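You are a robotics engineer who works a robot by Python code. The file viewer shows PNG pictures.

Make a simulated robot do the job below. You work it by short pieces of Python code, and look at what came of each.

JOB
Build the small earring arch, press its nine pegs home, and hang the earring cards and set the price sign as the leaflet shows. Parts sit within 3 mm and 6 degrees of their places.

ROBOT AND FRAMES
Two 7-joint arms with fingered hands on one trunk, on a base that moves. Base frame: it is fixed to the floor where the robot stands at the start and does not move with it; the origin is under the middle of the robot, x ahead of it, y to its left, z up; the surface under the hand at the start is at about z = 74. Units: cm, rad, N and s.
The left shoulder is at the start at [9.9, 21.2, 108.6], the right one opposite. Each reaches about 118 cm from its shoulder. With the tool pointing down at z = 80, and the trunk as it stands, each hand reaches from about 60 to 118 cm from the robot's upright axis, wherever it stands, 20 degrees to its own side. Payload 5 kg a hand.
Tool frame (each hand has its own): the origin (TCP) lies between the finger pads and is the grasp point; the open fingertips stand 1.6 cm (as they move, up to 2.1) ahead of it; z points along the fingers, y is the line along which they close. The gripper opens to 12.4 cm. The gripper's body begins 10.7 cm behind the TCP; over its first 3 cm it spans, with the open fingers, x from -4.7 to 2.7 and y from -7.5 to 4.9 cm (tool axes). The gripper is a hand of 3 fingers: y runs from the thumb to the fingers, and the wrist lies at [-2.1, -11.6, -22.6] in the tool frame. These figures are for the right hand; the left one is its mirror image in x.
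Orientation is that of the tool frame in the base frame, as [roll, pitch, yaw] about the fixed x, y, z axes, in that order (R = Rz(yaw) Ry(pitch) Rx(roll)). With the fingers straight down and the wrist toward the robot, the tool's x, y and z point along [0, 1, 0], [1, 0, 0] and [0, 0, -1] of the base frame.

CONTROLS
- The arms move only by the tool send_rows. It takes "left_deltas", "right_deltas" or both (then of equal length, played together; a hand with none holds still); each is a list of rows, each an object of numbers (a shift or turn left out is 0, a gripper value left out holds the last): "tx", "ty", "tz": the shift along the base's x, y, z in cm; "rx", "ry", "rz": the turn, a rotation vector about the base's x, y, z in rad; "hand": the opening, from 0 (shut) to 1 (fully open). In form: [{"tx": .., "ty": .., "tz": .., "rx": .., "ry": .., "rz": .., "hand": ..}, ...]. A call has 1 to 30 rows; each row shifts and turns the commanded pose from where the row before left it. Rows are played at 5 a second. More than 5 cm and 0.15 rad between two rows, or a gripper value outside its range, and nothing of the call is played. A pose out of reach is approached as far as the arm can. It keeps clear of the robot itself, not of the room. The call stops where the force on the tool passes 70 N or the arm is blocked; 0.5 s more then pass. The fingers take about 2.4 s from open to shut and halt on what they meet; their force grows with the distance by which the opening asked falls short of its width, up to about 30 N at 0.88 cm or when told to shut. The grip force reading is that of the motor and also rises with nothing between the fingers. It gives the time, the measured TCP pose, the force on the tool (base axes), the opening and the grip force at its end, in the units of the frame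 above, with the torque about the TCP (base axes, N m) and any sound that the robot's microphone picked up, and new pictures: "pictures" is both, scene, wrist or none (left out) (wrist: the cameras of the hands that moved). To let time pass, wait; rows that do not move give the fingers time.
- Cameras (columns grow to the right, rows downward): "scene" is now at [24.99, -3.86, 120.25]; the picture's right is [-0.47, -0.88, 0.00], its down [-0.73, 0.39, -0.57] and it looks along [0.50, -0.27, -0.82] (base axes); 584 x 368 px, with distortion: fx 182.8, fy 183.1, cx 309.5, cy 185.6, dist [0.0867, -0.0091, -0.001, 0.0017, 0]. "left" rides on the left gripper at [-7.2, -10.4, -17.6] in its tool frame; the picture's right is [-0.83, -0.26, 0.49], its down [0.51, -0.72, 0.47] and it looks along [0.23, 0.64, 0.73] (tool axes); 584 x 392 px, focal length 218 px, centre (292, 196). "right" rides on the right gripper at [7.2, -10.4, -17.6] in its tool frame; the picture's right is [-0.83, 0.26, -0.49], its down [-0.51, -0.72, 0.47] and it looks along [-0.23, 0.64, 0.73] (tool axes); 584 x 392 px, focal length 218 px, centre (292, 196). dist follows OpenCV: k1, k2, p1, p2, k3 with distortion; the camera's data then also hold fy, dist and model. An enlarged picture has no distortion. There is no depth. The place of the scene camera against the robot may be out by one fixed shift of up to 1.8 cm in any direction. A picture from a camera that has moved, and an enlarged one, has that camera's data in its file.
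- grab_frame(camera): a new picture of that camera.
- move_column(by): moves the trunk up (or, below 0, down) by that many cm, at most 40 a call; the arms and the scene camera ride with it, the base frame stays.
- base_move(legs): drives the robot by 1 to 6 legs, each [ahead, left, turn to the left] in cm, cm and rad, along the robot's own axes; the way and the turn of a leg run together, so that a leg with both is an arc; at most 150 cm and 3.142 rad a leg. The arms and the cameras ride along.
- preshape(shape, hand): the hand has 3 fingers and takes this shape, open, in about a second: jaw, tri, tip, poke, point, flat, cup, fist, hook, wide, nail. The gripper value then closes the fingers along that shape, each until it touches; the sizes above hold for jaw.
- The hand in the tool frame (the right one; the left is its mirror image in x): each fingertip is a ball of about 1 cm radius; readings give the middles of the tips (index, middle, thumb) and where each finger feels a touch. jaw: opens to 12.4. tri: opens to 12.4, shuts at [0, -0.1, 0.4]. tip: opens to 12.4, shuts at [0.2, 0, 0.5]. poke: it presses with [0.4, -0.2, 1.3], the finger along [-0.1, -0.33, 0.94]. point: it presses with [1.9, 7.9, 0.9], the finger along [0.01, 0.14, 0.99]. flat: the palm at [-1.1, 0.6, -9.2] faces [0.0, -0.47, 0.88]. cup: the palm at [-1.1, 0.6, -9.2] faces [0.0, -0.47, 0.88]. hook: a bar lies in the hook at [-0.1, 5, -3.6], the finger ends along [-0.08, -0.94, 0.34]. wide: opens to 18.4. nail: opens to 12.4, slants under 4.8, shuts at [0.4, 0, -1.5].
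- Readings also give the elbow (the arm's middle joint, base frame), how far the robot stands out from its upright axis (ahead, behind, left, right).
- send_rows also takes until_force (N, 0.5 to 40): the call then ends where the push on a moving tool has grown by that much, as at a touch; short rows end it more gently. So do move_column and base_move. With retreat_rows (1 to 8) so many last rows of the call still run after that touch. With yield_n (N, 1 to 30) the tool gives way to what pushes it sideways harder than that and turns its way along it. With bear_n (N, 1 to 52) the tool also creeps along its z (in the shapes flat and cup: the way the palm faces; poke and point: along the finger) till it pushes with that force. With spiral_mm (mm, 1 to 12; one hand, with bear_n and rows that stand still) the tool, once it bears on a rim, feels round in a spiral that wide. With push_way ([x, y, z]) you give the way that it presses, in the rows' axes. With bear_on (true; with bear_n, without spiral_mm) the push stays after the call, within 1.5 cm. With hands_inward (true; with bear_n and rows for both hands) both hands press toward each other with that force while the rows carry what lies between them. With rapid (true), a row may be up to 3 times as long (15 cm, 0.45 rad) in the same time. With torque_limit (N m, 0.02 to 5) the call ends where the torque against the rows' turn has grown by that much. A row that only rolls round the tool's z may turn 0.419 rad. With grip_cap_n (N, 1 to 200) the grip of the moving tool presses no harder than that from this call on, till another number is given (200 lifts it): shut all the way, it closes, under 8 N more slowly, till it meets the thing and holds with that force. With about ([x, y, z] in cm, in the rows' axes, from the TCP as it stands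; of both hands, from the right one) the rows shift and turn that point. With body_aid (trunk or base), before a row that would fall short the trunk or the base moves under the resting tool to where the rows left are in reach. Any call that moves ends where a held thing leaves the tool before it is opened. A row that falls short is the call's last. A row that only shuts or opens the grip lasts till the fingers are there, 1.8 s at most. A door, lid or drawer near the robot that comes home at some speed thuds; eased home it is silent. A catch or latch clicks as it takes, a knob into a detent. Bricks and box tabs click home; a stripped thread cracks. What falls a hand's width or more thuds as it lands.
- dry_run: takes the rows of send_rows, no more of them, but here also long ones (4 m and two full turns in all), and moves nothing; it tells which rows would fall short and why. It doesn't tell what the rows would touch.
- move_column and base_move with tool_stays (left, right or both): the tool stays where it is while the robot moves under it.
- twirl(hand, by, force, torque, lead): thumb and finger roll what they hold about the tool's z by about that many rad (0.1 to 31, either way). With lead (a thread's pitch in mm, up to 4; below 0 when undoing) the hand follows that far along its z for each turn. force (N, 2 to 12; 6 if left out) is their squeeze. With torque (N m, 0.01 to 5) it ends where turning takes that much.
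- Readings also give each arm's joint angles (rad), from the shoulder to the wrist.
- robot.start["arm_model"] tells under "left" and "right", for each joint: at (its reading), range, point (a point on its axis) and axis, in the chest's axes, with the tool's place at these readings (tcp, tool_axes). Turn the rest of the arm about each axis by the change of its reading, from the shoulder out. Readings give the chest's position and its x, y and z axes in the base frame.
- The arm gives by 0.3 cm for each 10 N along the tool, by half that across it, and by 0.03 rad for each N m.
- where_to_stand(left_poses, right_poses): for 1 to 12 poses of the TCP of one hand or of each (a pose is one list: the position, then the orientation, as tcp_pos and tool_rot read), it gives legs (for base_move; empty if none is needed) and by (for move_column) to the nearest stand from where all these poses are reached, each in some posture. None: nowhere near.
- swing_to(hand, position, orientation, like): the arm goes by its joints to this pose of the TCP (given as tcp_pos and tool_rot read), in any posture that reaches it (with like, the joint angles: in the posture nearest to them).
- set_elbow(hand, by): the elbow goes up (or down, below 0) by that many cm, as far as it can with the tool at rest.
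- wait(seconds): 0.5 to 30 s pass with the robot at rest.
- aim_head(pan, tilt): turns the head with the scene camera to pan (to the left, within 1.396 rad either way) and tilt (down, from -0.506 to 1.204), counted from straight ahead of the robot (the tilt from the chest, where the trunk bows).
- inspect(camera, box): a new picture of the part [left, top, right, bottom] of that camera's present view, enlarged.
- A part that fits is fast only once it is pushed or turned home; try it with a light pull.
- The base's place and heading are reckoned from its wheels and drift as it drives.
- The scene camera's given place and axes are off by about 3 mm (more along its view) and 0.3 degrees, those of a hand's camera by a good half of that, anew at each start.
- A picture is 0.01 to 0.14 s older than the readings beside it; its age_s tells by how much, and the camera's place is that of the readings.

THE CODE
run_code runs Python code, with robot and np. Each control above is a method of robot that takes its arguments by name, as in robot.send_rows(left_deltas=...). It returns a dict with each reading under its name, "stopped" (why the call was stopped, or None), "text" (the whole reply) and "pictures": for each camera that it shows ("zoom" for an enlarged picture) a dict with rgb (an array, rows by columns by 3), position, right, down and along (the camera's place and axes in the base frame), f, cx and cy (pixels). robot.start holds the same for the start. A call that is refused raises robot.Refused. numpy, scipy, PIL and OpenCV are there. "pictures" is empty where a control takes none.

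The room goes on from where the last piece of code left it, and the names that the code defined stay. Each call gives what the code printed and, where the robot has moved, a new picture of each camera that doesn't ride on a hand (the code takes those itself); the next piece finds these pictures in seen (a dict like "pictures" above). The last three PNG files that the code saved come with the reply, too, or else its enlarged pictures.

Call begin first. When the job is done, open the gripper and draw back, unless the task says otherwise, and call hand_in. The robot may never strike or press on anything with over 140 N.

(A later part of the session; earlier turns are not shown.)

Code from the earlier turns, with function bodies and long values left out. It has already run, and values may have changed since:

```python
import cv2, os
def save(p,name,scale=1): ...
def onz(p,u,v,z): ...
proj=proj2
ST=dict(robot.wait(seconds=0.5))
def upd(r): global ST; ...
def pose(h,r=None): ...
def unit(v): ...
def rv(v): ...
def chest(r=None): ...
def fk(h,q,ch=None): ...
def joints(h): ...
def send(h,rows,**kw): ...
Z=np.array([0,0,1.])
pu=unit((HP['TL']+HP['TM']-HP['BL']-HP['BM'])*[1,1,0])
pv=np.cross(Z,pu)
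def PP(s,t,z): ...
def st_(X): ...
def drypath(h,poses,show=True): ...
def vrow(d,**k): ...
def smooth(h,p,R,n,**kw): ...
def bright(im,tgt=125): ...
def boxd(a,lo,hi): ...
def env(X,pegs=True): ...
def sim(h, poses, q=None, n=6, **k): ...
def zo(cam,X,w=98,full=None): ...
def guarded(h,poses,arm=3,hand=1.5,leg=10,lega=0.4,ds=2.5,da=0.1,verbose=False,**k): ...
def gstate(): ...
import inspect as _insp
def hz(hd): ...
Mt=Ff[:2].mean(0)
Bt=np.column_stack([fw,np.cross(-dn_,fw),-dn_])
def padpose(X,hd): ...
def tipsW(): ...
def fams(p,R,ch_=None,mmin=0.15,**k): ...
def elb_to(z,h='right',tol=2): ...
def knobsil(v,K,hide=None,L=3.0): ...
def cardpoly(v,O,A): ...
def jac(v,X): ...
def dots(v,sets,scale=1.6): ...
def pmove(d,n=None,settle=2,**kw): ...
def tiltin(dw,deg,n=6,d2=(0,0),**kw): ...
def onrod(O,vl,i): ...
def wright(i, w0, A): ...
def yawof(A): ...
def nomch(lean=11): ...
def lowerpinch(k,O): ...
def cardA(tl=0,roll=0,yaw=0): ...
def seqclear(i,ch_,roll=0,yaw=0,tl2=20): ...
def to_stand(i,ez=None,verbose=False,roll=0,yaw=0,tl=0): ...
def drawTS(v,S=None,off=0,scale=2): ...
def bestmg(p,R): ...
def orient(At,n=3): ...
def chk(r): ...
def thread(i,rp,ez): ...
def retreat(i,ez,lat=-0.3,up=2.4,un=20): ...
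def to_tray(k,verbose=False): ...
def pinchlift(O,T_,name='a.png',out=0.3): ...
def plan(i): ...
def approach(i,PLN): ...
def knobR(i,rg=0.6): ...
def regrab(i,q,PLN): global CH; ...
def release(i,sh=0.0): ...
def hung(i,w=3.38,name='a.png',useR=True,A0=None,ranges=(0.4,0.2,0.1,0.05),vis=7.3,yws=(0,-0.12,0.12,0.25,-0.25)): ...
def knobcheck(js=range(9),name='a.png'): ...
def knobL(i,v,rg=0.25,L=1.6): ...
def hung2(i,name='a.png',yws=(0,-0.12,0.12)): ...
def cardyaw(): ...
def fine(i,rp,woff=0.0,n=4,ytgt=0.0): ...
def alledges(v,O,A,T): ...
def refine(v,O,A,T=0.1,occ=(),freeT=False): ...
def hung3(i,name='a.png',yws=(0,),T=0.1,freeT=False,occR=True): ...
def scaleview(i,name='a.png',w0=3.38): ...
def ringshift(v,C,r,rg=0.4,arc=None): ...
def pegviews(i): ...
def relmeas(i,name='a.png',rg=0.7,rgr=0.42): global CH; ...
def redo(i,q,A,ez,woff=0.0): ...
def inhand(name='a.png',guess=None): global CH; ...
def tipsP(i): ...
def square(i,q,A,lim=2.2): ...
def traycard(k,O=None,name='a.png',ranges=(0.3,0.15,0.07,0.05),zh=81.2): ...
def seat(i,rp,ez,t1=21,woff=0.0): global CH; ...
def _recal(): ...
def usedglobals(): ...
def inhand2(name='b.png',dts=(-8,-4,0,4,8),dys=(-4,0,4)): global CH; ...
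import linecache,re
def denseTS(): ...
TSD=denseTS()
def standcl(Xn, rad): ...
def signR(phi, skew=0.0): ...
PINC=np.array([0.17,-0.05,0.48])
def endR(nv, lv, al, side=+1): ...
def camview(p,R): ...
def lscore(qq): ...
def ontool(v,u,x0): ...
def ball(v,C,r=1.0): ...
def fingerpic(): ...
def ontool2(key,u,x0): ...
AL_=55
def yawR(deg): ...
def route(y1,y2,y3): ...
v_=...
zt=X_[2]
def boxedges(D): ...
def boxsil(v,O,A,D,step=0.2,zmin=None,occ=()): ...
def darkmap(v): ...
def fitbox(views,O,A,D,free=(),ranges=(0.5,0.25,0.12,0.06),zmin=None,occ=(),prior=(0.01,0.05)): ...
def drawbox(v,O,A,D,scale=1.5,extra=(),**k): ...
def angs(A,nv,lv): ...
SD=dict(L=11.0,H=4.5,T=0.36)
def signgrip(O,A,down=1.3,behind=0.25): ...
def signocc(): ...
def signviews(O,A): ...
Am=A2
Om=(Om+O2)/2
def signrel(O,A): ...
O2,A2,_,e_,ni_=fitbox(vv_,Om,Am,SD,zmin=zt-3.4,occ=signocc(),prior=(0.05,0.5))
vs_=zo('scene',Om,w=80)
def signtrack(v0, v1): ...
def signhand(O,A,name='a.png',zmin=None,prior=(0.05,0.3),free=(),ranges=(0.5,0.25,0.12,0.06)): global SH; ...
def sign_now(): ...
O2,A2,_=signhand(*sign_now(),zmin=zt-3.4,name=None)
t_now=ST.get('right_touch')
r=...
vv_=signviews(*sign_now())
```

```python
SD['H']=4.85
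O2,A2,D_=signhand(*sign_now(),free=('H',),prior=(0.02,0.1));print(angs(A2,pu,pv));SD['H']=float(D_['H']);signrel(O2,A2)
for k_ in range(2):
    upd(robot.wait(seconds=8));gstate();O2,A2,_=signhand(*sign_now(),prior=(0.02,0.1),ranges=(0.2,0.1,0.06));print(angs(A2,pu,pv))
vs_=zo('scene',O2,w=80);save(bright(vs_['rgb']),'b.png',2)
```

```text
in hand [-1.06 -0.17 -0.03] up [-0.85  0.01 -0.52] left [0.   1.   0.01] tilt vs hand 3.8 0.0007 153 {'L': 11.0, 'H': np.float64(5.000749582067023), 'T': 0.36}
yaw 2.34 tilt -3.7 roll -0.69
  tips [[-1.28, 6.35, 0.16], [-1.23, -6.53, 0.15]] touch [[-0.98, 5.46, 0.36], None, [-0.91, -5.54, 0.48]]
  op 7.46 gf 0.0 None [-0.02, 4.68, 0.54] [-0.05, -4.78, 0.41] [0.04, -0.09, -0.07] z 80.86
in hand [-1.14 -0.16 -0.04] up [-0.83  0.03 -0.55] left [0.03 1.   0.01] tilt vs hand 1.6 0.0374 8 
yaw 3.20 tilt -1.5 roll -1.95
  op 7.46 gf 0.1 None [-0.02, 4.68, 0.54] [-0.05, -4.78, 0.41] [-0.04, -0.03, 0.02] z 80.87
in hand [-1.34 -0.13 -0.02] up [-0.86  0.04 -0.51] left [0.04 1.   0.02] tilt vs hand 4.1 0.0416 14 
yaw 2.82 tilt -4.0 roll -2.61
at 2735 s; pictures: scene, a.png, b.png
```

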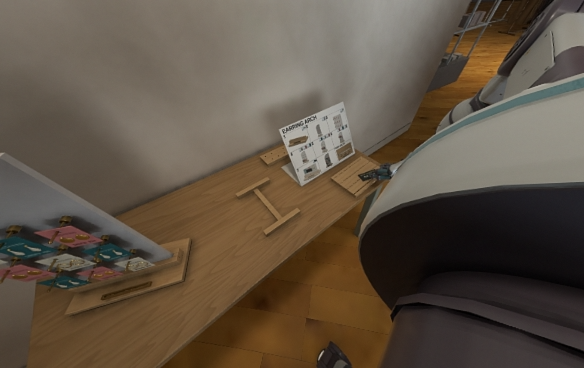

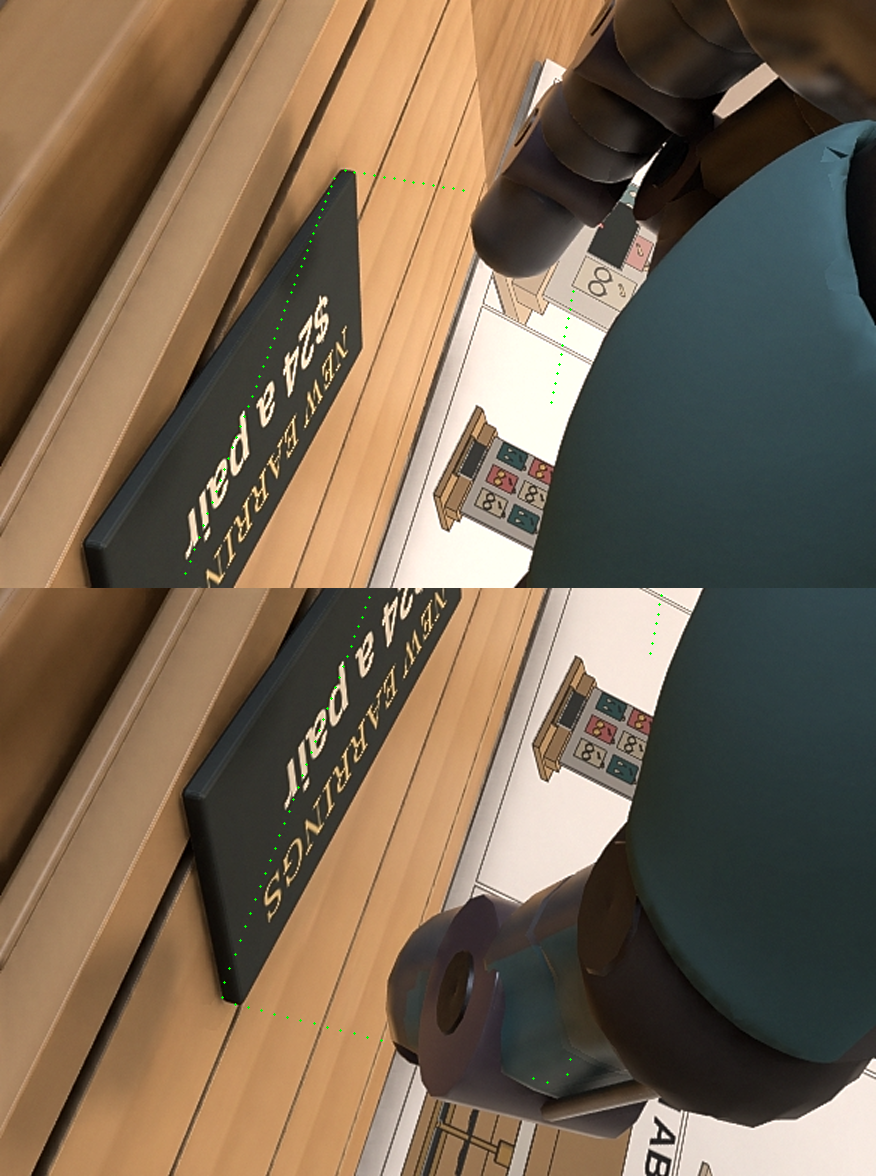

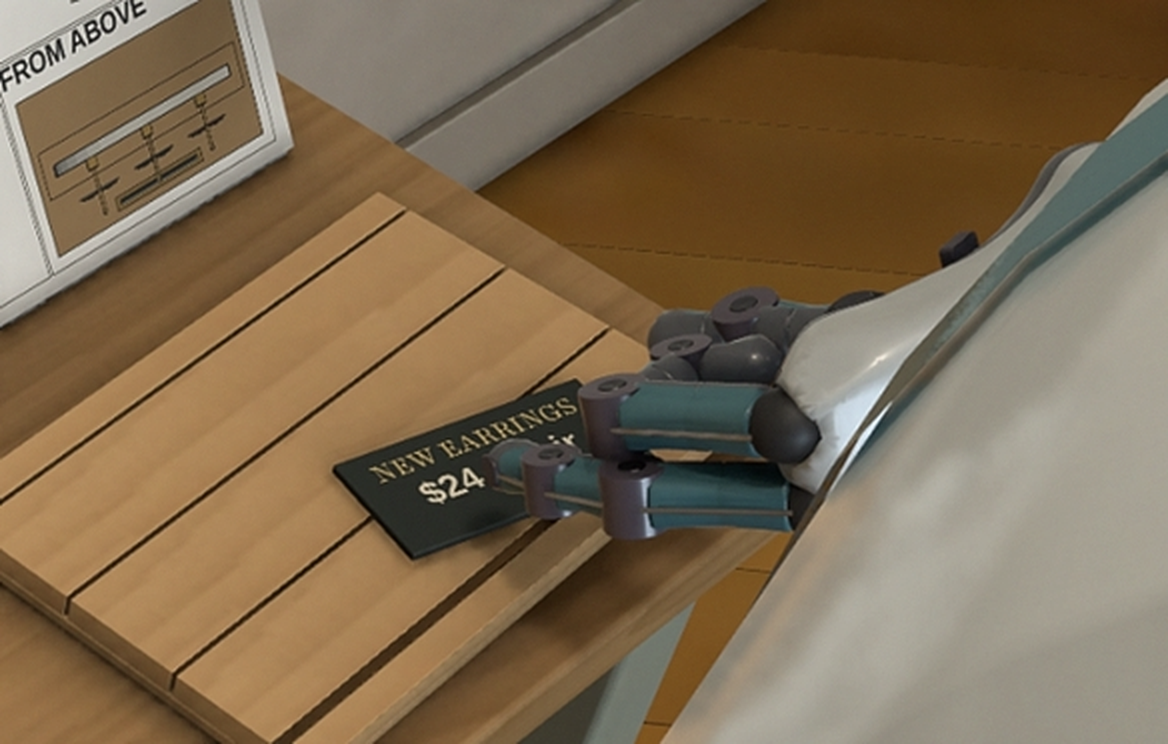

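```python
SRC={k_:''.join(linecache.getlines(k_)) for k_ in list(linecache.cache) if k_.startswith('code')}
ks=sorted(SRC,key=lambda k_:int(k_[4:]))
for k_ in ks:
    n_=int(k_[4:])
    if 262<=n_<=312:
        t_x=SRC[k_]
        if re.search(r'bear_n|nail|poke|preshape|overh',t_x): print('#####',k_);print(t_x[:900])
t_=np.arange(24)*np.pi/12
```

```text
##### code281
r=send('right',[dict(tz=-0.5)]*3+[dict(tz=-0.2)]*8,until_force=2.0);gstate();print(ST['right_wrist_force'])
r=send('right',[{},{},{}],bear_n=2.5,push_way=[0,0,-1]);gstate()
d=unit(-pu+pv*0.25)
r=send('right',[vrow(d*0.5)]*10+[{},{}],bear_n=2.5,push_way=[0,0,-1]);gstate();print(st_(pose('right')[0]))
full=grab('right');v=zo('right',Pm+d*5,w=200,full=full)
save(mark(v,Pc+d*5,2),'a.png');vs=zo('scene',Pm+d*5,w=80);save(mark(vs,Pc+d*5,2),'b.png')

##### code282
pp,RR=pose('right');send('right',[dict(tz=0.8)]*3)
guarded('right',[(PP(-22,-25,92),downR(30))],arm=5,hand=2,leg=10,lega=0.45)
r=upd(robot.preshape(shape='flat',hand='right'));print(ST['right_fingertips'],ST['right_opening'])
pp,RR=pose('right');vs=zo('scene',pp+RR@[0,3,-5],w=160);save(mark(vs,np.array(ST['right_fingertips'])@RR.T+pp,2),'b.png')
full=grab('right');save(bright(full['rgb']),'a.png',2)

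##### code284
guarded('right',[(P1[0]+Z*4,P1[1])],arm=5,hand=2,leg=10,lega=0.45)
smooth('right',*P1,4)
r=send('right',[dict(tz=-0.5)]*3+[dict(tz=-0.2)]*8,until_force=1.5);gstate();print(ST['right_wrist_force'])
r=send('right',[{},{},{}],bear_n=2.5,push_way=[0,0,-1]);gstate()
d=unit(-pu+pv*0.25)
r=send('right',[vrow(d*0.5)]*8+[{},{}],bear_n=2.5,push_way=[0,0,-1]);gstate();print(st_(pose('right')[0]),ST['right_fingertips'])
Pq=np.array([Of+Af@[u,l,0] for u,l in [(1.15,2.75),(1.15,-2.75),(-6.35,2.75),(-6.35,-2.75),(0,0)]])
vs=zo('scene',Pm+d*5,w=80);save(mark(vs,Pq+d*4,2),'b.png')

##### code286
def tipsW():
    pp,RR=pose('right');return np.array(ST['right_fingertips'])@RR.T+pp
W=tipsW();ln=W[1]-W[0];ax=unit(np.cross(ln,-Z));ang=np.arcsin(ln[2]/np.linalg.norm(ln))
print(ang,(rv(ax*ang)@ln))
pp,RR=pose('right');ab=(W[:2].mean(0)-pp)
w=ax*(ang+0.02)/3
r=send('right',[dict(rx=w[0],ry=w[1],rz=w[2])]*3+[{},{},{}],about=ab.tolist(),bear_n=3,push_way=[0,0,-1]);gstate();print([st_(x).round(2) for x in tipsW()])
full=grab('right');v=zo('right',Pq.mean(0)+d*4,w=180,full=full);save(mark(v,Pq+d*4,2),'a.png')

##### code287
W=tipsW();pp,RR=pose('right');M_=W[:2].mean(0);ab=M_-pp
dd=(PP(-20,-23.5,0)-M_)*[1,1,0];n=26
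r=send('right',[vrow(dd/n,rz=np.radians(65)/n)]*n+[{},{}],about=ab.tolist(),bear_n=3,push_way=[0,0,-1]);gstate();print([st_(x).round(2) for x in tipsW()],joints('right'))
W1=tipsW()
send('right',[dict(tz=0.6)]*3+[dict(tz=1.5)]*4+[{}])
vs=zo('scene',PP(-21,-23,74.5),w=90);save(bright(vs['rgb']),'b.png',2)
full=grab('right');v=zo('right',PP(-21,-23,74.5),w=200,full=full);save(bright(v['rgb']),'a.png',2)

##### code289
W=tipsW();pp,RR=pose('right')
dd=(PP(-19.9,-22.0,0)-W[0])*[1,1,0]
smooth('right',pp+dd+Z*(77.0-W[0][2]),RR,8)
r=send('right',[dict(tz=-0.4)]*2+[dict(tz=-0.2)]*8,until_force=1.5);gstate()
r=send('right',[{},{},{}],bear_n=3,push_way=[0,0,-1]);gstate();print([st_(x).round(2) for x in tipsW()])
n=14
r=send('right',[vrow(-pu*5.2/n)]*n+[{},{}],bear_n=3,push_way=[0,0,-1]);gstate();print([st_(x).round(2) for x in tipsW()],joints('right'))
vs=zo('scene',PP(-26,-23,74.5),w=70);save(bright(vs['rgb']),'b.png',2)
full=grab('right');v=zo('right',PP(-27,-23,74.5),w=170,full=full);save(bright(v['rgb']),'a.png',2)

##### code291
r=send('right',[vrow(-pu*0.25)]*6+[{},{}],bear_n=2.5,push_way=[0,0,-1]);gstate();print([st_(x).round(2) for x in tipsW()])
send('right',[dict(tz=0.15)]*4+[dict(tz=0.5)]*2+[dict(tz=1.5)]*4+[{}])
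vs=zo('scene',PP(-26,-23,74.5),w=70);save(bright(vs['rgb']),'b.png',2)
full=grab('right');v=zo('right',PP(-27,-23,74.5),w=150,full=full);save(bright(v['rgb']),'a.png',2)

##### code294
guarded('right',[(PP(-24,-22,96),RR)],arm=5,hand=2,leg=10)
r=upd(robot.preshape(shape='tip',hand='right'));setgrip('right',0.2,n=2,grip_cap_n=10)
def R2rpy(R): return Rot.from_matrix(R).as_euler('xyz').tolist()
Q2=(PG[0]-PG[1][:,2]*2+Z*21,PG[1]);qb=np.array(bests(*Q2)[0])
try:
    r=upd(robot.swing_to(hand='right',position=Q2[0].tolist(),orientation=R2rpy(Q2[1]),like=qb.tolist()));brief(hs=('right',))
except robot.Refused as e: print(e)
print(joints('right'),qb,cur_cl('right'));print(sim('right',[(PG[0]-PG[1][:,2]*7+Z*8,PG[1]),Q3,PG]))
at 2735 s; pictures: none, as the robot has not moved
```

```python
def standcl2(Xn,rad):
    D={}
    D['card']=np.min([boxd(Xn,[-4.3-0.2*k_,l_-2.8,83.85+9.5*k_],[-4.1,l_+2.8,91.45+9.5*k_]) for l_ in(-7.8,0,7.8) for k_ in range(2)]+[boxd(Xn,[-4.65,l_-2.4,85.2],[-4.1,l_+2.4,88.7]) for l_ in(-7.8,0,7.8)],0)
    D['peg']=np.min([np.sqrt(np.maximum(-6.65-0.2*k_-Xn[:,0],0)**2+(Xn[:,1]-l_)**2+(Xn[:,2]-90.35-9.5*k_)**2)-0.27 for l_ in(-7.8,0,7.8) for k_ in range(2)],0)
    D['block']=boxd(Xn,[-2.2,-14,74],[2.2,14,79.85]);D['plate']=boxd(Xn,[-8,-15,74],[8,15,76.35]);D['table']=Xn[:,2]-74.2
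    return {k_:float((d_-rad).min()) for k_,d_ in D.items()}
def tiltpose(th,phi,lp=0.0,dz=0.85,d=0.0,skew=0.0):
    # hand pose in (n,l,z) for the sign tilted th deg toward the robot, bottom at the slot's mouth
    Rt=rv(np.array([0,-np.radians(th),0]));R_=rv(np.array([0,-np.radians(skew),0]))@Rt@signR(phi)
    return np.array([-6.42,0,77.5-d])+Rt@np.array([0,lp,5.0-dz])-R_@PINC,R_
TSS=TSD.copy();TSS[:,1]+=np.sign(TSS[:,1])*0.17*np.clip((TSS[:,2]+10.5)/11,0,1)
print(tiltpose(20,0)[0])
for phi in (-45,-30,-15,0,15,30,45,60):
    row=[]
    for th in (10,15,20,25,30):
        m={}
        for d_ in (-0.3,(0.5-0.4/np.cos(np.radians(th)))/np.tan(np.radians(th))):
            p_,R_=tiltpose(th,phi,d=d_)
            for k_,x_ in standcl2(TSS[:,:3]@R_.T+p_,TSS[:,3]).items(): m[k_]=min(m.get(k_,99),x_)
        row.append('%d: c%.1f p%.1f'%(th,m['card'],m['peg'])+(' b%.1f'%m['block'] if m['block']<1 else '')+(' t%.1f'%m['table'] if m['table']<1.5 else ''))
    print(phi,' | '.join(row))
```

```text
[-8.02 -0.18 81.84]
-45 10: c-1.4 p-0.7 | 15: c-0.5 p-0.4 | 20: c0.3 p-0.2 | 25: c1.2 p0.6 | 30: c1.7 p1.6
-30 10: c-1.3 p-0.0 | 15: c-0.5 p0.1 | 20: c0.4 p0.3 | 25: c1.3 p0.8 | 30: c1.9 p1.4
-15 10: c-1.4 p-1.3 | 15: c-0.5 p-1.2 | 20: c0.3 p-0.5 | 25: c1.2 p0.4 | 30: c2.0 p1.4
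0 10: c-1.2 p-0.8 | 15: c-0.6 p-0.8 | 20: c0.2 p-0.2 | 25: c1.0 p0.7 | 30: c1.8 p1.6
15 10: c-0.7 p0.0 | 15: c-0.2 p0.0 | 20: c0.3 p0.3 | 25: c1.0 p1.0 | 30: c1.6 p1.8
30 10: c-1.1 p-1.0 | 15: c-0.4 p-0.8 | 20: c0.1 p0.1 | 25: c0.6 p1.0 | 30: c1.2 p1.9
45 10: c-1.4 p-1.0 | 15: c-1.0 p-0.7 | 20: c-0.5 p-0.1 | 25: c0.1 p0.9 | 30: c0.6 p1.9
60 10: c-1.1 p0.7 | 15: c-0.8 p0.6 | 20: c-0.6 p0.7 | 25: c-0.3 p1.1 | 30: c0.1 p1.8
at 2735 s; pictures: none, as the robot has not moved
```

```python
SD=dict(L=11.0,H=5.0,T=0.36)
pp,RR=pose('right');smooth('right',pp+Z*8,RR,6)
guarded('right',[(PP(-19,-45,92),endR(pu,pv,35,1))],arm=4,hand=3,leg=12,lega=0.3,verbose=True);upd(robot.wait(seconds=0.7))
v_=zo('right',PP(-21,-52,76.3),w=200);save(bright(v_['rgb']),'a.png',2)
vs_=zo('scene',PP(-19,-47,76.3),w=90);save(bright(vs_['rgb']),'b.png',2)
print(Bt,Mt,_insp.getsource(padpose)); print(SRC['code283'][-900:])
```

```text
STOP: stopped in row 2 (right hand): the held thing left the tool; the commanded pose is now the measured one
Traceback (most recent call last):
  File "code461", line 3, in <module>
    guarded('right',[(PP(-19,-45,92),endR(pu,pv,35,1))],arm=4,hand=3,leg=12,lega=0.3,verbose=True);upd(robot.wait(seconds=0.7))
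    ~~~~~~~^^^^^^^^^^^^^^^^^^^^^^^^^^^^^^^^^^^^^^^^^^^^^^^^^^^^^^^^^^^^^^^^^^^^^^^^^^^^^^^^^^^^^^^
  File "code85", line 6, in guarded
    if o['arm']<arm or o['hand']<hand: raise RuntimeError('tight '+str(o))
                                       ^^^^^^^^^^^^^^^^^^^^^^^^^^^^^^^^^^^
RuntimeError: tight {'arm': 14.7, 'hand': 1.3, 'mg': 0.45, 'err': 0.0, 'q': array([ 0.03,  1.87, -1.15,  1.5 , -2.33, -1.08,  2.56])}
at 2735 s; pictures: scene
```

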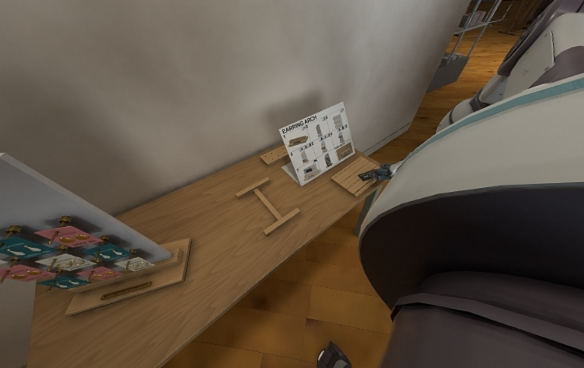

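```python
exec(_insp.getsource(env).replace('[-7,-35,82.6]','[-7,-35,76.6]').replace("panel=boxd(B,[-5.8 if pegs else -0.6,-12.5,76],[0.6,12.5,112 if pegs else 125.5])","panel=boxd(B,[-7.2 if pegs else -0.6,-12.5,83.5 if pegs else 76],[0.6,12.5,112 if pegs else 125.5])"))
send('right',[{'hand':0.7},{}])
pp,RR=pose('right');smooth('right',pp+Z*8,RR,6)
guarded('right',[(PP(-19,-45,92),endR(pu,pv,35,1))],arm=4,hand=3,leg=12,lega=0.3,verbose=True);upd(robot.wait(seconds=0.7))
v_=zo('right',PP(-21,-52,76.3),w=200);save(bright(v_['rgb']),'a.png',2)
vs_=zo('scene',PP(-19,-47,76.3),w=90);save(bright(vs_['rgb']),'b.png',2)
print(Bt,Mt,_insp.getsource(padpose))
```

```text
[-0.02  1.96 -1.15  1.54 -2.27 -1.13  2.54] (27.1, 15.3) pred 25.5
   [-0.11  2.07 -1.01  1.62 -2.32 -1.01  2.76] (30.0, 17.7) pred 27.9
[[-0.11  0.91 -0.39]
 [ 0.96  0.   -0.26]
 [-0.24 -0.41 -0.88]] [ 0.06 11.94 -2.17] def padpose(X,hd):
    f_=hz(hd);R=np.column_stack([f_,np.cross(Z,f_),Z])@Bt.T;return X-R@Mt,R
at 2741 s; pictures: scene, a.png, b.png
```

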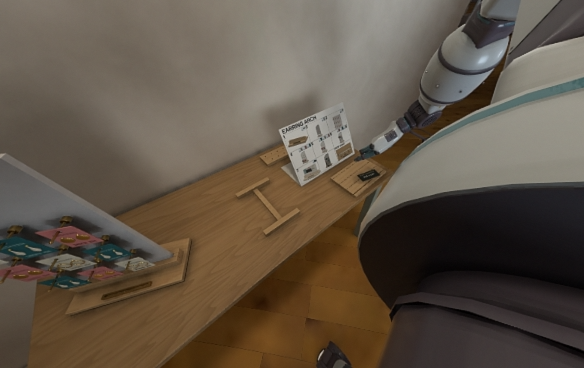

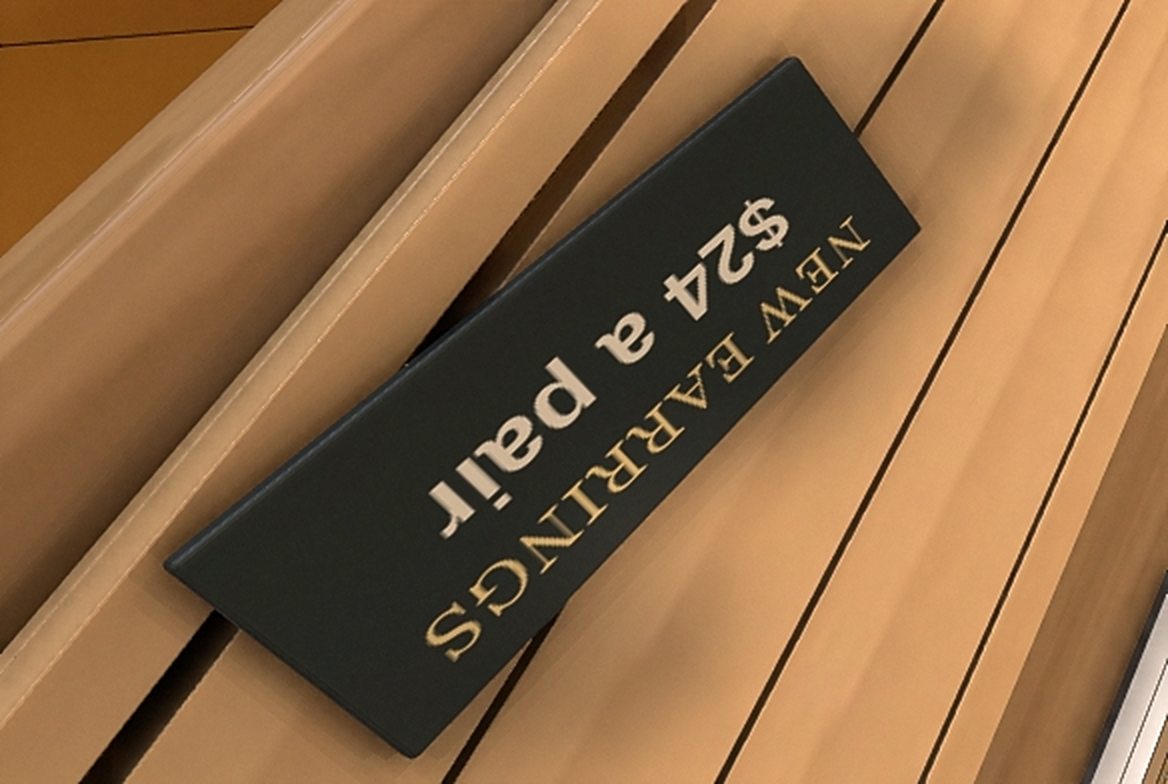

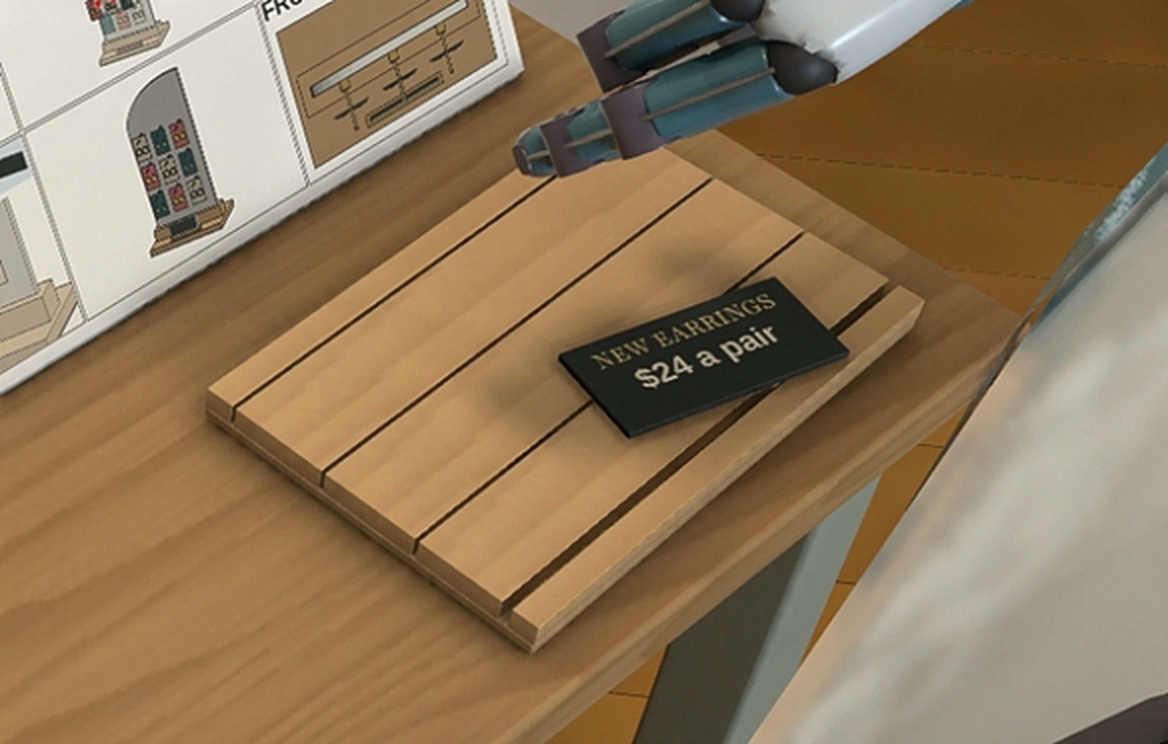

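```python
def flatsign(views,C,hd,zf,name='a.png',ranges=(0.8,0.4,0.2,0.1,0.06)):
    u_=hz(hd);A=np.column_stack([u_,np.cross(Z,u_),Z]);O=C*[1,1,0]+Z*zf+u_*2.5
    O,A,_,e_,ni_=fitbox(views,O,A,SD,ranges=ranges,prior=(0.01,1.0));C=O-A[:,0]*2.5;hd=float(np.degrees(np.arctan2(A[:,0]@pv,A[:,0]@pu)))
    print('sign centre',st_(C).round(2),'heading %.1f'%hd,'normal',A[:,2].round(3),round(e_,4),ni_)
    if name: save(np.vstack([drawbox(w_,O,A,SD,1.6) for w_ in views]),name)
    return C,hd,O,A
Cs=[onz(v_,u[0]/2,u[1]/2,76.45) for u in [(795,58),(920,230),(410,755),(165,566)]];print([st_(x_).round(2).tolist() for x_ in Cs])
u_=unit(Cs[1]-Cs[0]);SC,shd,Os,As=flatsign([v_],np.mean(Cs,0),np.degrees(np.arctan2(u_@pv,u_@pu)),76.3)
print('scene sign',[st_(onz(vs_,u[0]/2,u[1]/2,76.45)).round(2).tolist() for u in [(630,432),(560,354),(776,277),(850,350)]])
print('tray',[st_(onz(vs_,u[0]/2,u[1]/2,76.1)).round(2).tolist() for u in [(536,628),(207,388),(924,298)]],'bottom',[st_(onz(vs_,u[0]/2,u[1]/2,74.2)).round(2).tolist() for u in [(532,654),(207,418)]],'edge',[st_(onz(vs_,u[0]/2,u[1]/2,74.2)).round(2).tolist() for u in [(520,742),(860,462)]])
ch=chest()
for X_ in (PP(-20,-52,77.5),PP(-17,-38,77.5),PP(-18,-25,75.6)):
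    print(st_(X_))
    for hd in range(-120,91,30):
        p_,R_=padpose(X_,hd);print('  ',hd,[(f_[0],f_[1],f_[2],f_[3]) for f_ in fams(p_,R_,mmin=0.15,pegs=False)])
print(joints('right'))
```

```text
[[-21.78, -45.4, 76.45], [-17.02, -46.65, 76.45], [-19.89, -57.14, 76.45], [-24.61, -55.92, 76.45]]
sign centre [-20.67 -51.26  76.11] heading -14.6 normal [ 0.01 -0.01  1.  ] 0.0024 149
scene sign [[-21.59, -45.32, 76.45], [-16.91, -46.54, 76.45], [-19.71, -57.09, 76.45], [-24.37, -55.88, 76.45]]
tray [[-25.69, -35.11, 76.1], [-8.81, -34.3, 76.1], [-24.32, -61.2, 76.1]] bottom [[-25.65, -35.45, 74.2], [-8.83, -34.49, 74.2]] edge [[-28.1, -31.99, 74.2], [-27.59, -53.2, 74.2]]
[-20.  -52.   77.5]
   -120 [('A', [1.61, 0.16, 1.97, 1.38, -1.96, -1.14, 0.73], 0.56, 10.9), ('B', [1.61, 0.16, 1.97, 1.38, 1.19, 1.14, -2.41], 0.56, 10.9)]
   -90 [('A', [1.16, 1.53, -1.52, 1.68, 1.22, -1.41, 1.88], 0.6, 17.8), ('B', [1.16, 1.53, -1.52, 1.68, -1.92, 1.41, -1.26], 0.6, 17.8)]
   -60 [('A', [-0.4, 1.93, -0.42, 1.89, 1.05, -0.87, 1.88], 0.62, 16.0), ('B', [-0.4, 1.93, -0.42, 1.89, -2.09, 0.87, -1.27], 0.62, 16.0)]
   -30 [('A', [-0.57, 0.8, 0.64, 1.96, 0.46, -1.34, 0.53], 0.55, 21.1), ('B', [1.57, 0.13, 2.1, 1.96, 2.53, 0.93, 1.22], 0.34, 21.1)]
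   0 [('A', [-0.5, 0.6, 0.84, 1.87, 0.65, -1.11, -0.34], 0.64, 22.9), ('B', [-0.75, 2.21, -0.78, 1.87, 2.49, 0.65, -0.33], 0.36, 16.0)]
   30 [('A', [-0.32, 0.57, 0.99, 1.65, 1.0, -1.17, -1.24], 0.83, 23.2), ('B', [-0.4, 0.61, 0.95, 1.65, -2.1, 1.1, 1.94], 0.75, 23.2)]
   60 [('A', [-0.36, 0.81, 0.89, 1.35, 1.43, -1.19, -1.87], 0.79, 21.7), ('B', [0.66, 1.76, -1.55, 1.35, 0.29, 0.5, 0.3], 0.8, 21.7)]
   90 [('A', [-0.14, 1.0, 0.67, 1.0, 1.59, -1.41, -2.46], 0.54, 20.8), ('B', [0.79, 1.61, -1.51, 1.0, -0.14, 0.92, 0.22], 0.96, 21.2)]
[-17.  -38.   77.5]
   -120 [('A', [1.63, 1.28, -1.95, 1.53, 1.59, -1.49, 2.37], 0.52, 8.3), ('B', [1.63, 1.28, -1.95, 1.53, -1.55, 1.49, -0.77], 0.52, 8.3)]
   -90 [('A', [1.59, 1.36, -1.94, 1.79, 1.27, -1.49, 2.14], 0.51, 15.2), ('B', [1.59, 1.36, -1.94, 1.79, -1.87, 1.49, -1.0], 0.51, 15.2)]
   -60 [('A', [1.45, 1.49, -1.87, 2.02, 0.92, -1.43, 1.83], 0.5, 22.8), ('B', [1.45, 1.49, -1.87, 2.02, -2.22, 1.43, -1.31], 0.5, 22.8)]
   -30 [('A', [-0.74, 1.28, 0.37, 2.13, 0.53, -1.34, 1.22], 0.38, 22.8), ('B', [-0.23, 1.78, -0.46, 2.13, -2.53, 1.06, -1.46], 0.33, 22.8)]
   0 [('A', [-0.71, 0.87, 0.58, 2.1, 0.48, -1.08, 0.3], 0.41, 22.0), ('B', [1.83, 0.24, 2.33, 2.1, 2.66, 1.06, 0.33], 0.2, 22.0)]
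   30 [('A', [-0.55, 0.68, 0.74, 1.94, 0.88, -0.98, -0.74], 0.58, 22.1), ('B', [-0.55, 0.68, 0.74, 1.94, -2.27, 0.98, 2.4], 0.58, 22.1)]
   60 [('A', [-0.32, 0.67, 0.81, 1.69, 1.21, -1.21, -1.58], 0.8, 21.0), ('B', [-0.32, 0.67, 0.81, 1.69, -1.94, 1.21, 1.56], 0.8, 21.0)]
   90 [('A', [-0.33, 0.98, 0.61, 1.42, 1.62, -1.21, -2.14], 0.8, 20.4), ('B', [0.93, 1.69, -1.52, 1.42, -0.4, 0.63, 0.51], 0.88, 20.4)]
[-18.  -25.   75.6]
   -120 [('A', [1.72, 1.13, -2.11, 1.65, 1.66, -1.4, 2.61], 0.39, 9.7), ('B', [1.65, 1.14, -2.01, 1.65, -1.51, 1.44, -0.53], 0.56, 9.7)]
   -90 [('A', [1.61, 1.18, -2.01, 1.88, 1.32, -1.5, 2.4], 0.51, 18.4), ('B', [1.61, 1.18, -2.01, 1.88, -1.82, 1.5, -0.74], 0.51, 18.4)]
   -60 [('A', [1.57, 1.26, -2.05, 2.09, 0.96, -1.51, 2.12], 0.42, 19.1), ('B', [1.57, 1.26, -2.05, 2.09, -2.18, 1.51, -1.02], 0.42, 19.1)]
   -30 [('A', [1.67, 1.4, -2.29, 2.24, 0.58, -1.39, 1.76], 0.28, 21.0), ('B', [1.67, 1.4, -2.29, 2.24, -2.56, 1.39, -1.38], 0.28, 21.0)]
   0 [('A', [-0.84, 1.35, 0.27, 2.26, 0.27, -1.14, 1.05], 0.25, 22.0)]
   30 [('A', [-0.77, 0.93, 0.5, 2.15, 0.53, -0.83, -0.07], 0.37, 21.5), ('B', [-0.49, 0.58, 0.56, 2.15, -2.54, 1.06, 2.62], 0.32, 21.5)]
   60 [('A', [-0.58, 0.82, 0.59, 1.95, 1.12, -0.87, -1.17], 0.56, 19.3), ('B', [-0.58, 0.82, 0.59, 1.95, -2.02, 0.87, 1.97], 0.56, 19.3)]
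   90 [('A', [-0.34, 0.87, 0.53, 1.72, 1.44, -1.13, -1.88], 0.79, 18.5), ('B', [-0.34, 0.87, 0.53, 1.72, -1.7, 1.13, 1.26], 0.79, 18.5)]
[-0.11  2.07 -1.01  1.62 -2.32 -1.01  2.76]
at 2741 s; pictures: a.png
```

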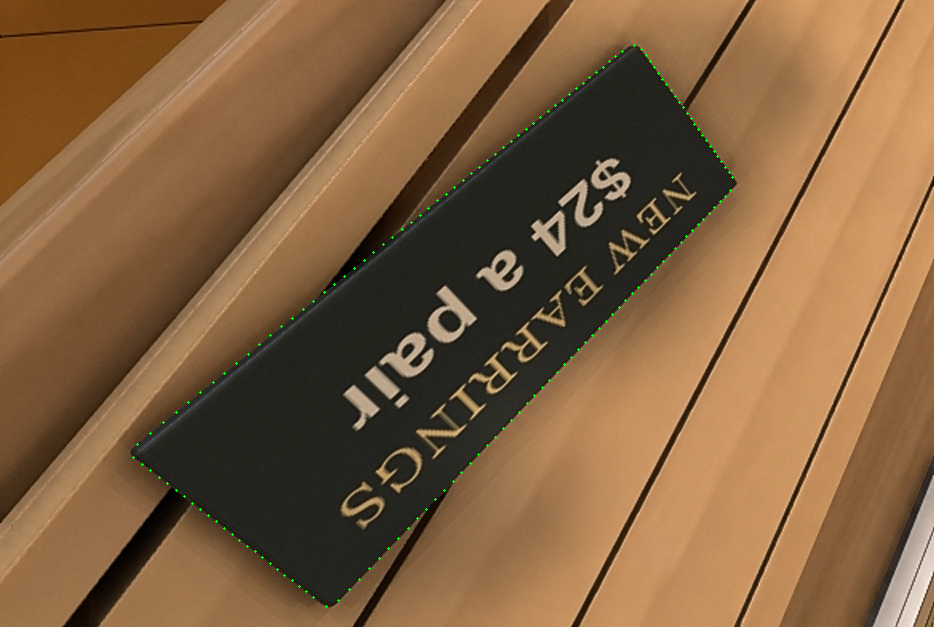

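```python
for h0_ in (75,55,35):
    ps=[padpose(SC*[1,1,0]+Z*90,h0_),padpose(SC*[1,1,0]+Z*77.5,h0_)]+[padpose(SC*[1,1,0]+(PP(-17,-46,0)-SC*[1,1,0])*min(1,k_/3)+Z*77.5,h0_-33*k_) for k_ in range(1,6)]
    print(h0_)
    for k_ in range(1,len(ps)+1): o_=sim('right',ps[:k_],pegs=False);print('  ',o_['arm'],o_['hand'],o_['mg'],o_['err'],o_['q'].round(2),fk('right',o_['q'])[2][3].round(0))
```

```text
75
   30.7 15.9 0.03 0.0 [-0.39  2.09 -1.05  1.37 -2.19 -0.97  2.97] [  5. -61. 149.]
   21.2 3.4 0.03 0.0 [-0.66  1.89 -0.69  1.21 -2.26 -0.85  2.97] [  3. -64. 138.]
   21.2 3.4 0.03 0.0 [-0.33  1.95 -0.96  1.6  -1.65 -0.53  2.81] [  1. -64. 144.]
   21.2 3.4 0.03 0.0 [-0.41  2.05 -0.84  1.89 -0.57 -0.51  2.34] [  5. -62. 147.]
   20.9 3.4 0.03 0.0 [-0.68  2.25 -0.55  2.02  0.21 -0.6   2.4 ] [ 16. -56. 147.]
   20.8 3.4 0.03 0.0 [-0.85  2.54 -0.44  1.94  0.99 -0.38  2.48] [ 26. -45. 146.]
   15.2 3.4 0.03 0.0 [-0.84  2.42 -0.26  1.7   1.99 -0.63  1.93] [ 23. -49. 145.]
55
   30.9 15.9 0.03 0.0 [-0.37  2.17 -1.13  1.58 -1.87 -0.85  2.97] [  6. -59. 151.]
   22.3 3.4 0.03 0.0 [-0.49  1.93 -0.88  1.43 -1.92 -0.69  2.92] [  2. -64. 142.]
   22.3 3.4 0.03 0.0 [-0.3   1.99 -0.96  1.77 -1.03 -0.47  2.51] [  2. -63. 146.]
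   21.7 3.4 0.03 0.0 [-0.59  2.16 -0.68  1.98 -0.13 -0.59  2.38] [ 11. -59. 147.]
   20.7 3.4 0.03 0.0 [-0.8   2.43 -0.46  1.99  0.62 -0.49  2.53] [ 23. -50. 146.]
   18.7 3.4 0.03 0.0 [-0.84  2.5  -0.35  1.81  1.76 -0.46  2.01] [ 25. -46. 146.]
   10.3 3.4 0.03 0.0 [-0.88  2.33 -0.13  1.51  2.24 -0.85  1.94] [ 21. -52. 143.]
35
   30.7 16.0 0.03 0.0 [-0.04  2.16 -1.24  1.78 -1.7  -0.52  2.97] [ -1. -60. 155.]
   23.4 3.5 0.03 0.0 [-0.04  1.9  -1.15  1.63 -1.6  -0.41  2.76] [ -4. -65. 144.]
   22.7 3.5 0.03 0.0 [-0.27  2.   -0.91  1.91 -0.37 -0.49  2.18] [  2. -63. 147.]
   20.8 3.4 0.03 0.0 [-0.58  2.15 -0.54  2.01  0.43 -0.63  2.2 ] [ 11. -59. 147.]
   20.7 3.4 0.03 0.0 [-0.77  2.38 -0.33  1.9   1.28 -0.55  2.18] [ 21. -51. 147.]
   13.4 3.4 0.03 0.0 [-0.82  2.3  -0.14  1.64  1.97 -0.79  1.98] [ 20. -53. 144.]
   6.7 0.9 0.03 0.0 [-0.96  2.21  0.04  1.3   2.36 -1.06  2.06] [ 19. -56. 139.]
at 2741 s; pictures: none, as the robot has not moved
```

```python
guarded('right',[(PP(-19,-28,92),yawR(0)),(PP(-11,-5,92),yawR(-10)),(PP(-10,8,92),yawR(-15))],arm=4,hand=3,leg=12,lega=0.3);print(joints('right'),ST['right_elbow'])
elb_to(100,tol=3)
r=upd(robot.preshape(shape='flat',hand='right'));print(ST['right_fingertips'])
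h0_=60
ps=[padpose(PP(-14,-5,92),20),padpose(PP(-18,-28,90),40),padpose(SC*[1,1,0]+Z*86,h0_),padpose(SC*[1,1,0]+Z*77.5,h0_)]+[padpose(SC*[1,1,0]+(PP(-17,-46,0)-SC*[1,1,0])*min(1,k_/3)+Z*77.5,h0_-30*k_) for k_ in range(1,5)]
for k_ in range(1,len(ps)+1): o_=sim('right',ps[:k_],pegs=False);print('  ',o_['arm'],o_['hand'],o_['mg'],o_['err'],o_['q'].round(2),fk('right',o_['q'])[2][3].round(0))
drypath('right',ps)
```

```text
[ 0.51  1.16 -0.82  2.37 -0.12 -0.84  0.05] [-1.88, -61.15, 112.47]
elbow [-10.76, -54.74, 101.34] [ 0.15  0.87 -0.35  2.37  0.1  -0.83 -0.43]
[[1.63, 11.51, -2.65], [-1.57, 12.29, -1.64], [5.65, 6.6, -5.65]]
   24.0 17.1 0.03 2.9 [ 0.05  0.7   0.12  2.48  0.38 -1.83  0.06] [-15. -50.  97.]
   24.0 16.2 0.03 2.9 [-0.54  0.67  0.9   2.23  0.97 -1.26 -0.78] [-35. -52. 107.]
   24.0 11.9 0.03 2.9 [-0.54  0.85  1.02  1.49  1.51 -1.22 -1.76] [-30. -58. 112.]
   21.9 3.4 0.03 2.9 [-0.45  0.83  0.87  1.38  1.49 -1.12 -1.85] [-29. -57. 109.]
   21.9 3.4 0.03 2.9 [-0.53  0.68  0.88  1.71  1.08 -0.98 -1.06] [-34. -52. 107.]
   21.9 3.4 0.03 2.9 [-0.39  0.53  0.81  1.94  0.55 -1.21 -0.35] [-34. -47. 101.]
   19.3 3.4 0.03 2.9 [-0.14  0.44  0.66  2.02  0.16 -1.58  0.15] [-26. -42.  94.]
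   15.4 3.4 0.03 2.9 [ 0.12  0.39  0.56  1.92 -0.11 -1.9   0.51] [-15. -39.  90.]
right hand would fall short: row 1, 2 (row 1: joint 4 at its end (1 is at the shoulder); short by 13.4 cm and 0.681 rad; another posture of the arm reaches the last pose; with body_aid the robot looks for a place from which the rows are in reach)
at 2752 s; pictures: scene
```

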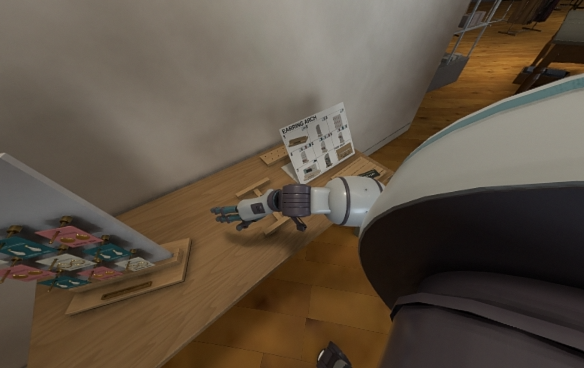

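```python
Ff=np.array(ST['right_fingertips']);print((Ff@Bt)[:,2],(Ff@Bt)[:,:2])
ps=[padpose(PP(-2,8,93),45),padpose(PP(-11,-15,92),50),padpose(PP(-18,-32,90),55),padpose(SC*[1,1,0]+Z*86,h0_),padpose(SC*[1,1,0]+Z*80.5,h0_)]
print(sim('right',ps,pegs=False))
guarded('right',ps,arm=4,hand=2,leg=12,lega=0.35);upd(robot.wait(seconds=0.5));print(joints('right'),[st_(x_).round(2).tolist() for x_ in tipsW()])
v_=zo('right',SC,w=200);save(drawbox(v_,Os,As,SD,1.6,extra=[(proj(v_,tipsW()[:2]*[1,1,0]+Z*76.4),(255,0,0))]),'a.png')
vs_=zo('scene',SC,w=90);save(drawbox(vs_,Os,As,SD,1.6,extra=[(proj(vs_,tipsW()[:2]*[1,1,0]+Z*76.4),(255,0,0))]),'b.png')
```

```text
[-1.35 -1.18  1.01] [[11.56  2.57]
 [12.42 -0.76]
 [ 7.12  7.46]]
{'arm': 23.8, 'hand': 6.4, 'mg': 0.13, 'err': 0.0, 'q': array([-0.48,  0.84,  0.93,  1.42,  1.5 , -1.16, -1.82])}
[-0.43  0.81  0.94  1.42  1.45 -1.2  -1.83] [[-22.2, -50.36, 80.61], [-18.86, -50.62, 80.92], [-28.15, -52.14, 82.96]]
at 2766 s; pictures: scene, a.png, b.png
```

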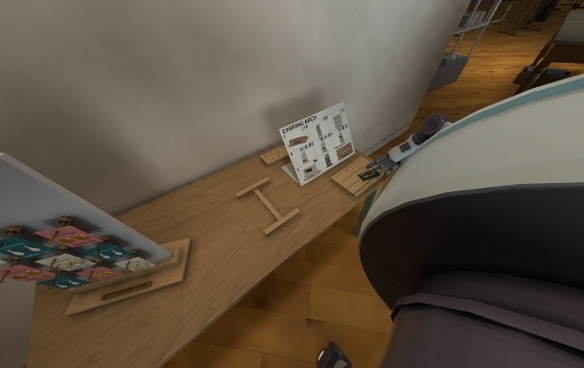

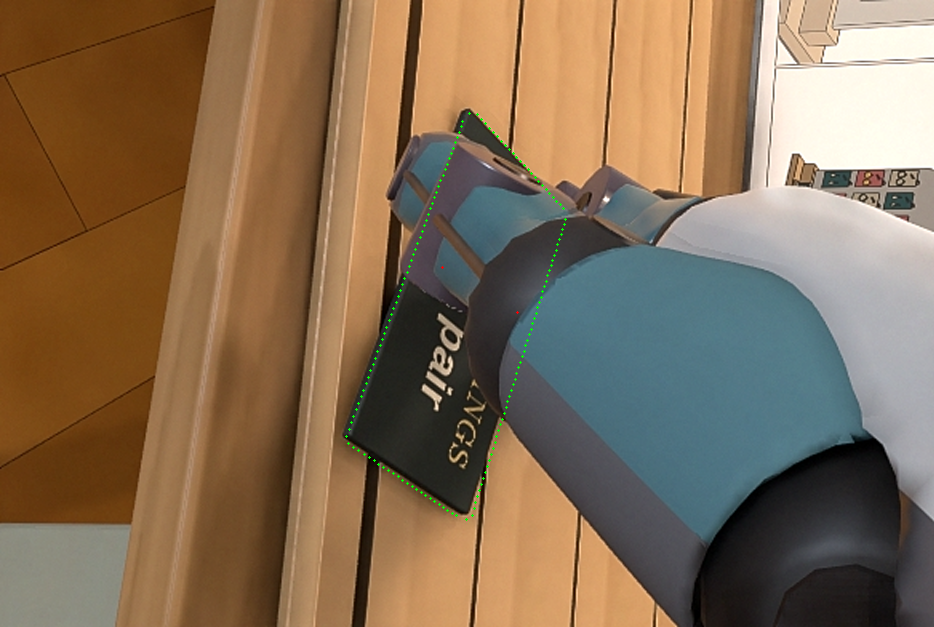

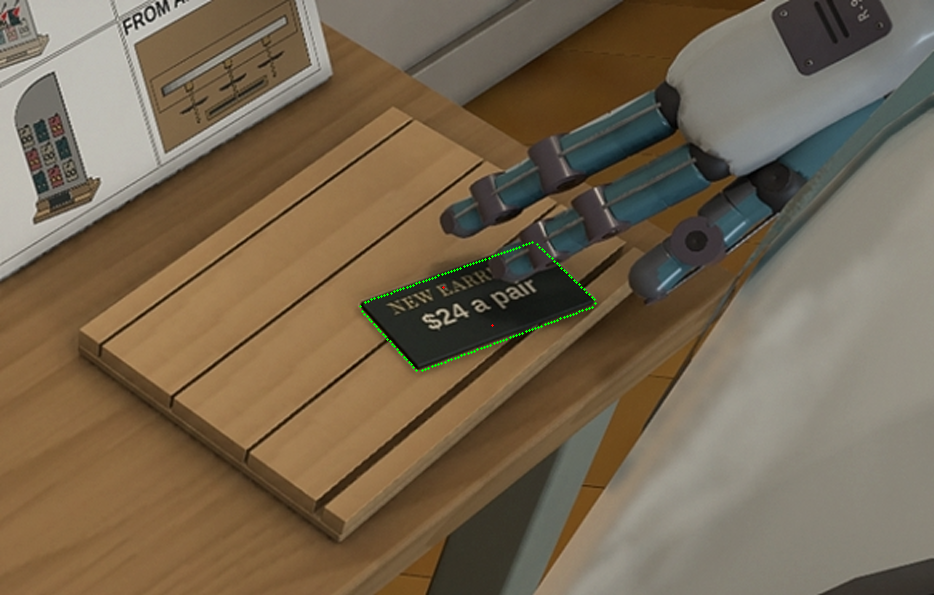

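```python
def levelpads(extra=0.0,**kw):
    W=tipsW();ln=W[1]-W[0];ax=unit(np.cross(ln,-Z));ang=np.arcsin(ln[2]/np.linalg.norm(ln));pp,RR=pose('right');w=ax*(ang+extra)/2
    return send('right',[dict(rx=w[0],ry=w[1],rz=w[2])]*2+[{},{}],about=(W[:2].mean(0)-pp).tolist(),**kw)
def padstate():
    pp,RR=pose('right');print('  tips',[st_(x_).round(2).tolist() for x_ in tipsW()],'touch',[None if t is None else st_(pp+RR@np.array(t)).round(2).tolist() for t in (ST.get('right_touch') or [])],ST['right_wrist_force'])
def padsdown(zt_,f_=3):
    gap=tipsW()[:2,2].min()-1.0-zt_
    if gap>1.0: send('right',[dict(tz=-(gap-0.8)/3)]*3)
    r=send('right',[dict(tz=-0.2)]*9,until_force=1.5);r=send('right',[{},{},{}],bear_n=f_,push_way=[0,0,-1]);padstate()
levelpads();padstate();padsdown(76.4)
```

```text
tips [[-22.28, -50.42, 80.54], [-18.93, -50.68, 80.54], [-28.0, -52.2, 83.41]] touch [] [-1.2, -0.3, -0.6]
STOP: stopped in row 8 (right hand): the force on the tool changed by as much as was asked; the commanded pose now lies on the row's line, as far along as the tool got
  tips [[-22.21, -50.29, 77.1], [-18.75, -50.45, 77.18], [-27.94, -51.95, 80.06]] touch [[-22.26, -50.28, 76.5], [-18.66, -50.55, 76.33], None] [-0.5, 0.0, 2.5]
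at 2771 s; pictures: scene
```

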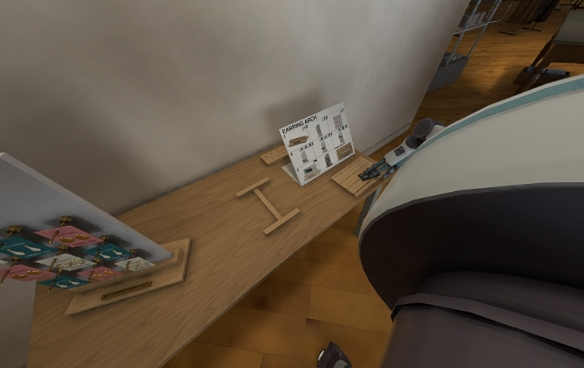

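```python
def stroke(dd,deg,n=28,f_=3):
    W=tipsW();pp,RR=pose('right');ab=W[:2].mean(0)-pp
    r=send('right',[vrow(dd/n,rz=np.radians(deg)/n)]*n+[{},{}],about=ab.tolist(),bear_n=f_,push_way=[0,0,-1]);padstate();print(joints('right'));return r
def padsup(h=4.0):
    send('right',[dict(tz=0.2)]*3+[dict(tz=(h-0.6)/3)]*3+[{}])
stroke(pu*3.5+pv*2.5,-25,n=12)
stroke(pv*3.0,-60,n=24)
padsup(5)
vs_=zo('scene',PP(-17,-46,76.3),w=90);v_=zo('right',PP(-17,-46,76.3),w=200);save(bright(vs_['rgb']),'b.png',1.6);save(bright(v_['rgb']),'a.png',1.6)
```

```text
tips [[-18.32, -46.84, 77.04], [-15.5, -48.73, 77.03], [-24.42, -46.17, 79.79]] touch [[-18.27, -46.86, 76.25], None, None] [-0.4, 0.2, 2.5]
[-0.43  0.74  0.85  1.61  1.15 -1.1  -1.18]
  tips [[-16.78, -43.17, 77.14], [-17.16, -46.69, 77.04], [-19.1, -37.7, 80.02]] touch [[-16.83, -43.22, 76.18], [-17.13, -46.65, 76.19], None] [2.0, -0.1, 4.2]
[-0.21  0.46  0.71  2.02  0.32 -1.51  0.09]
at 2782 s; pictures: scene, b.png, a.png
```

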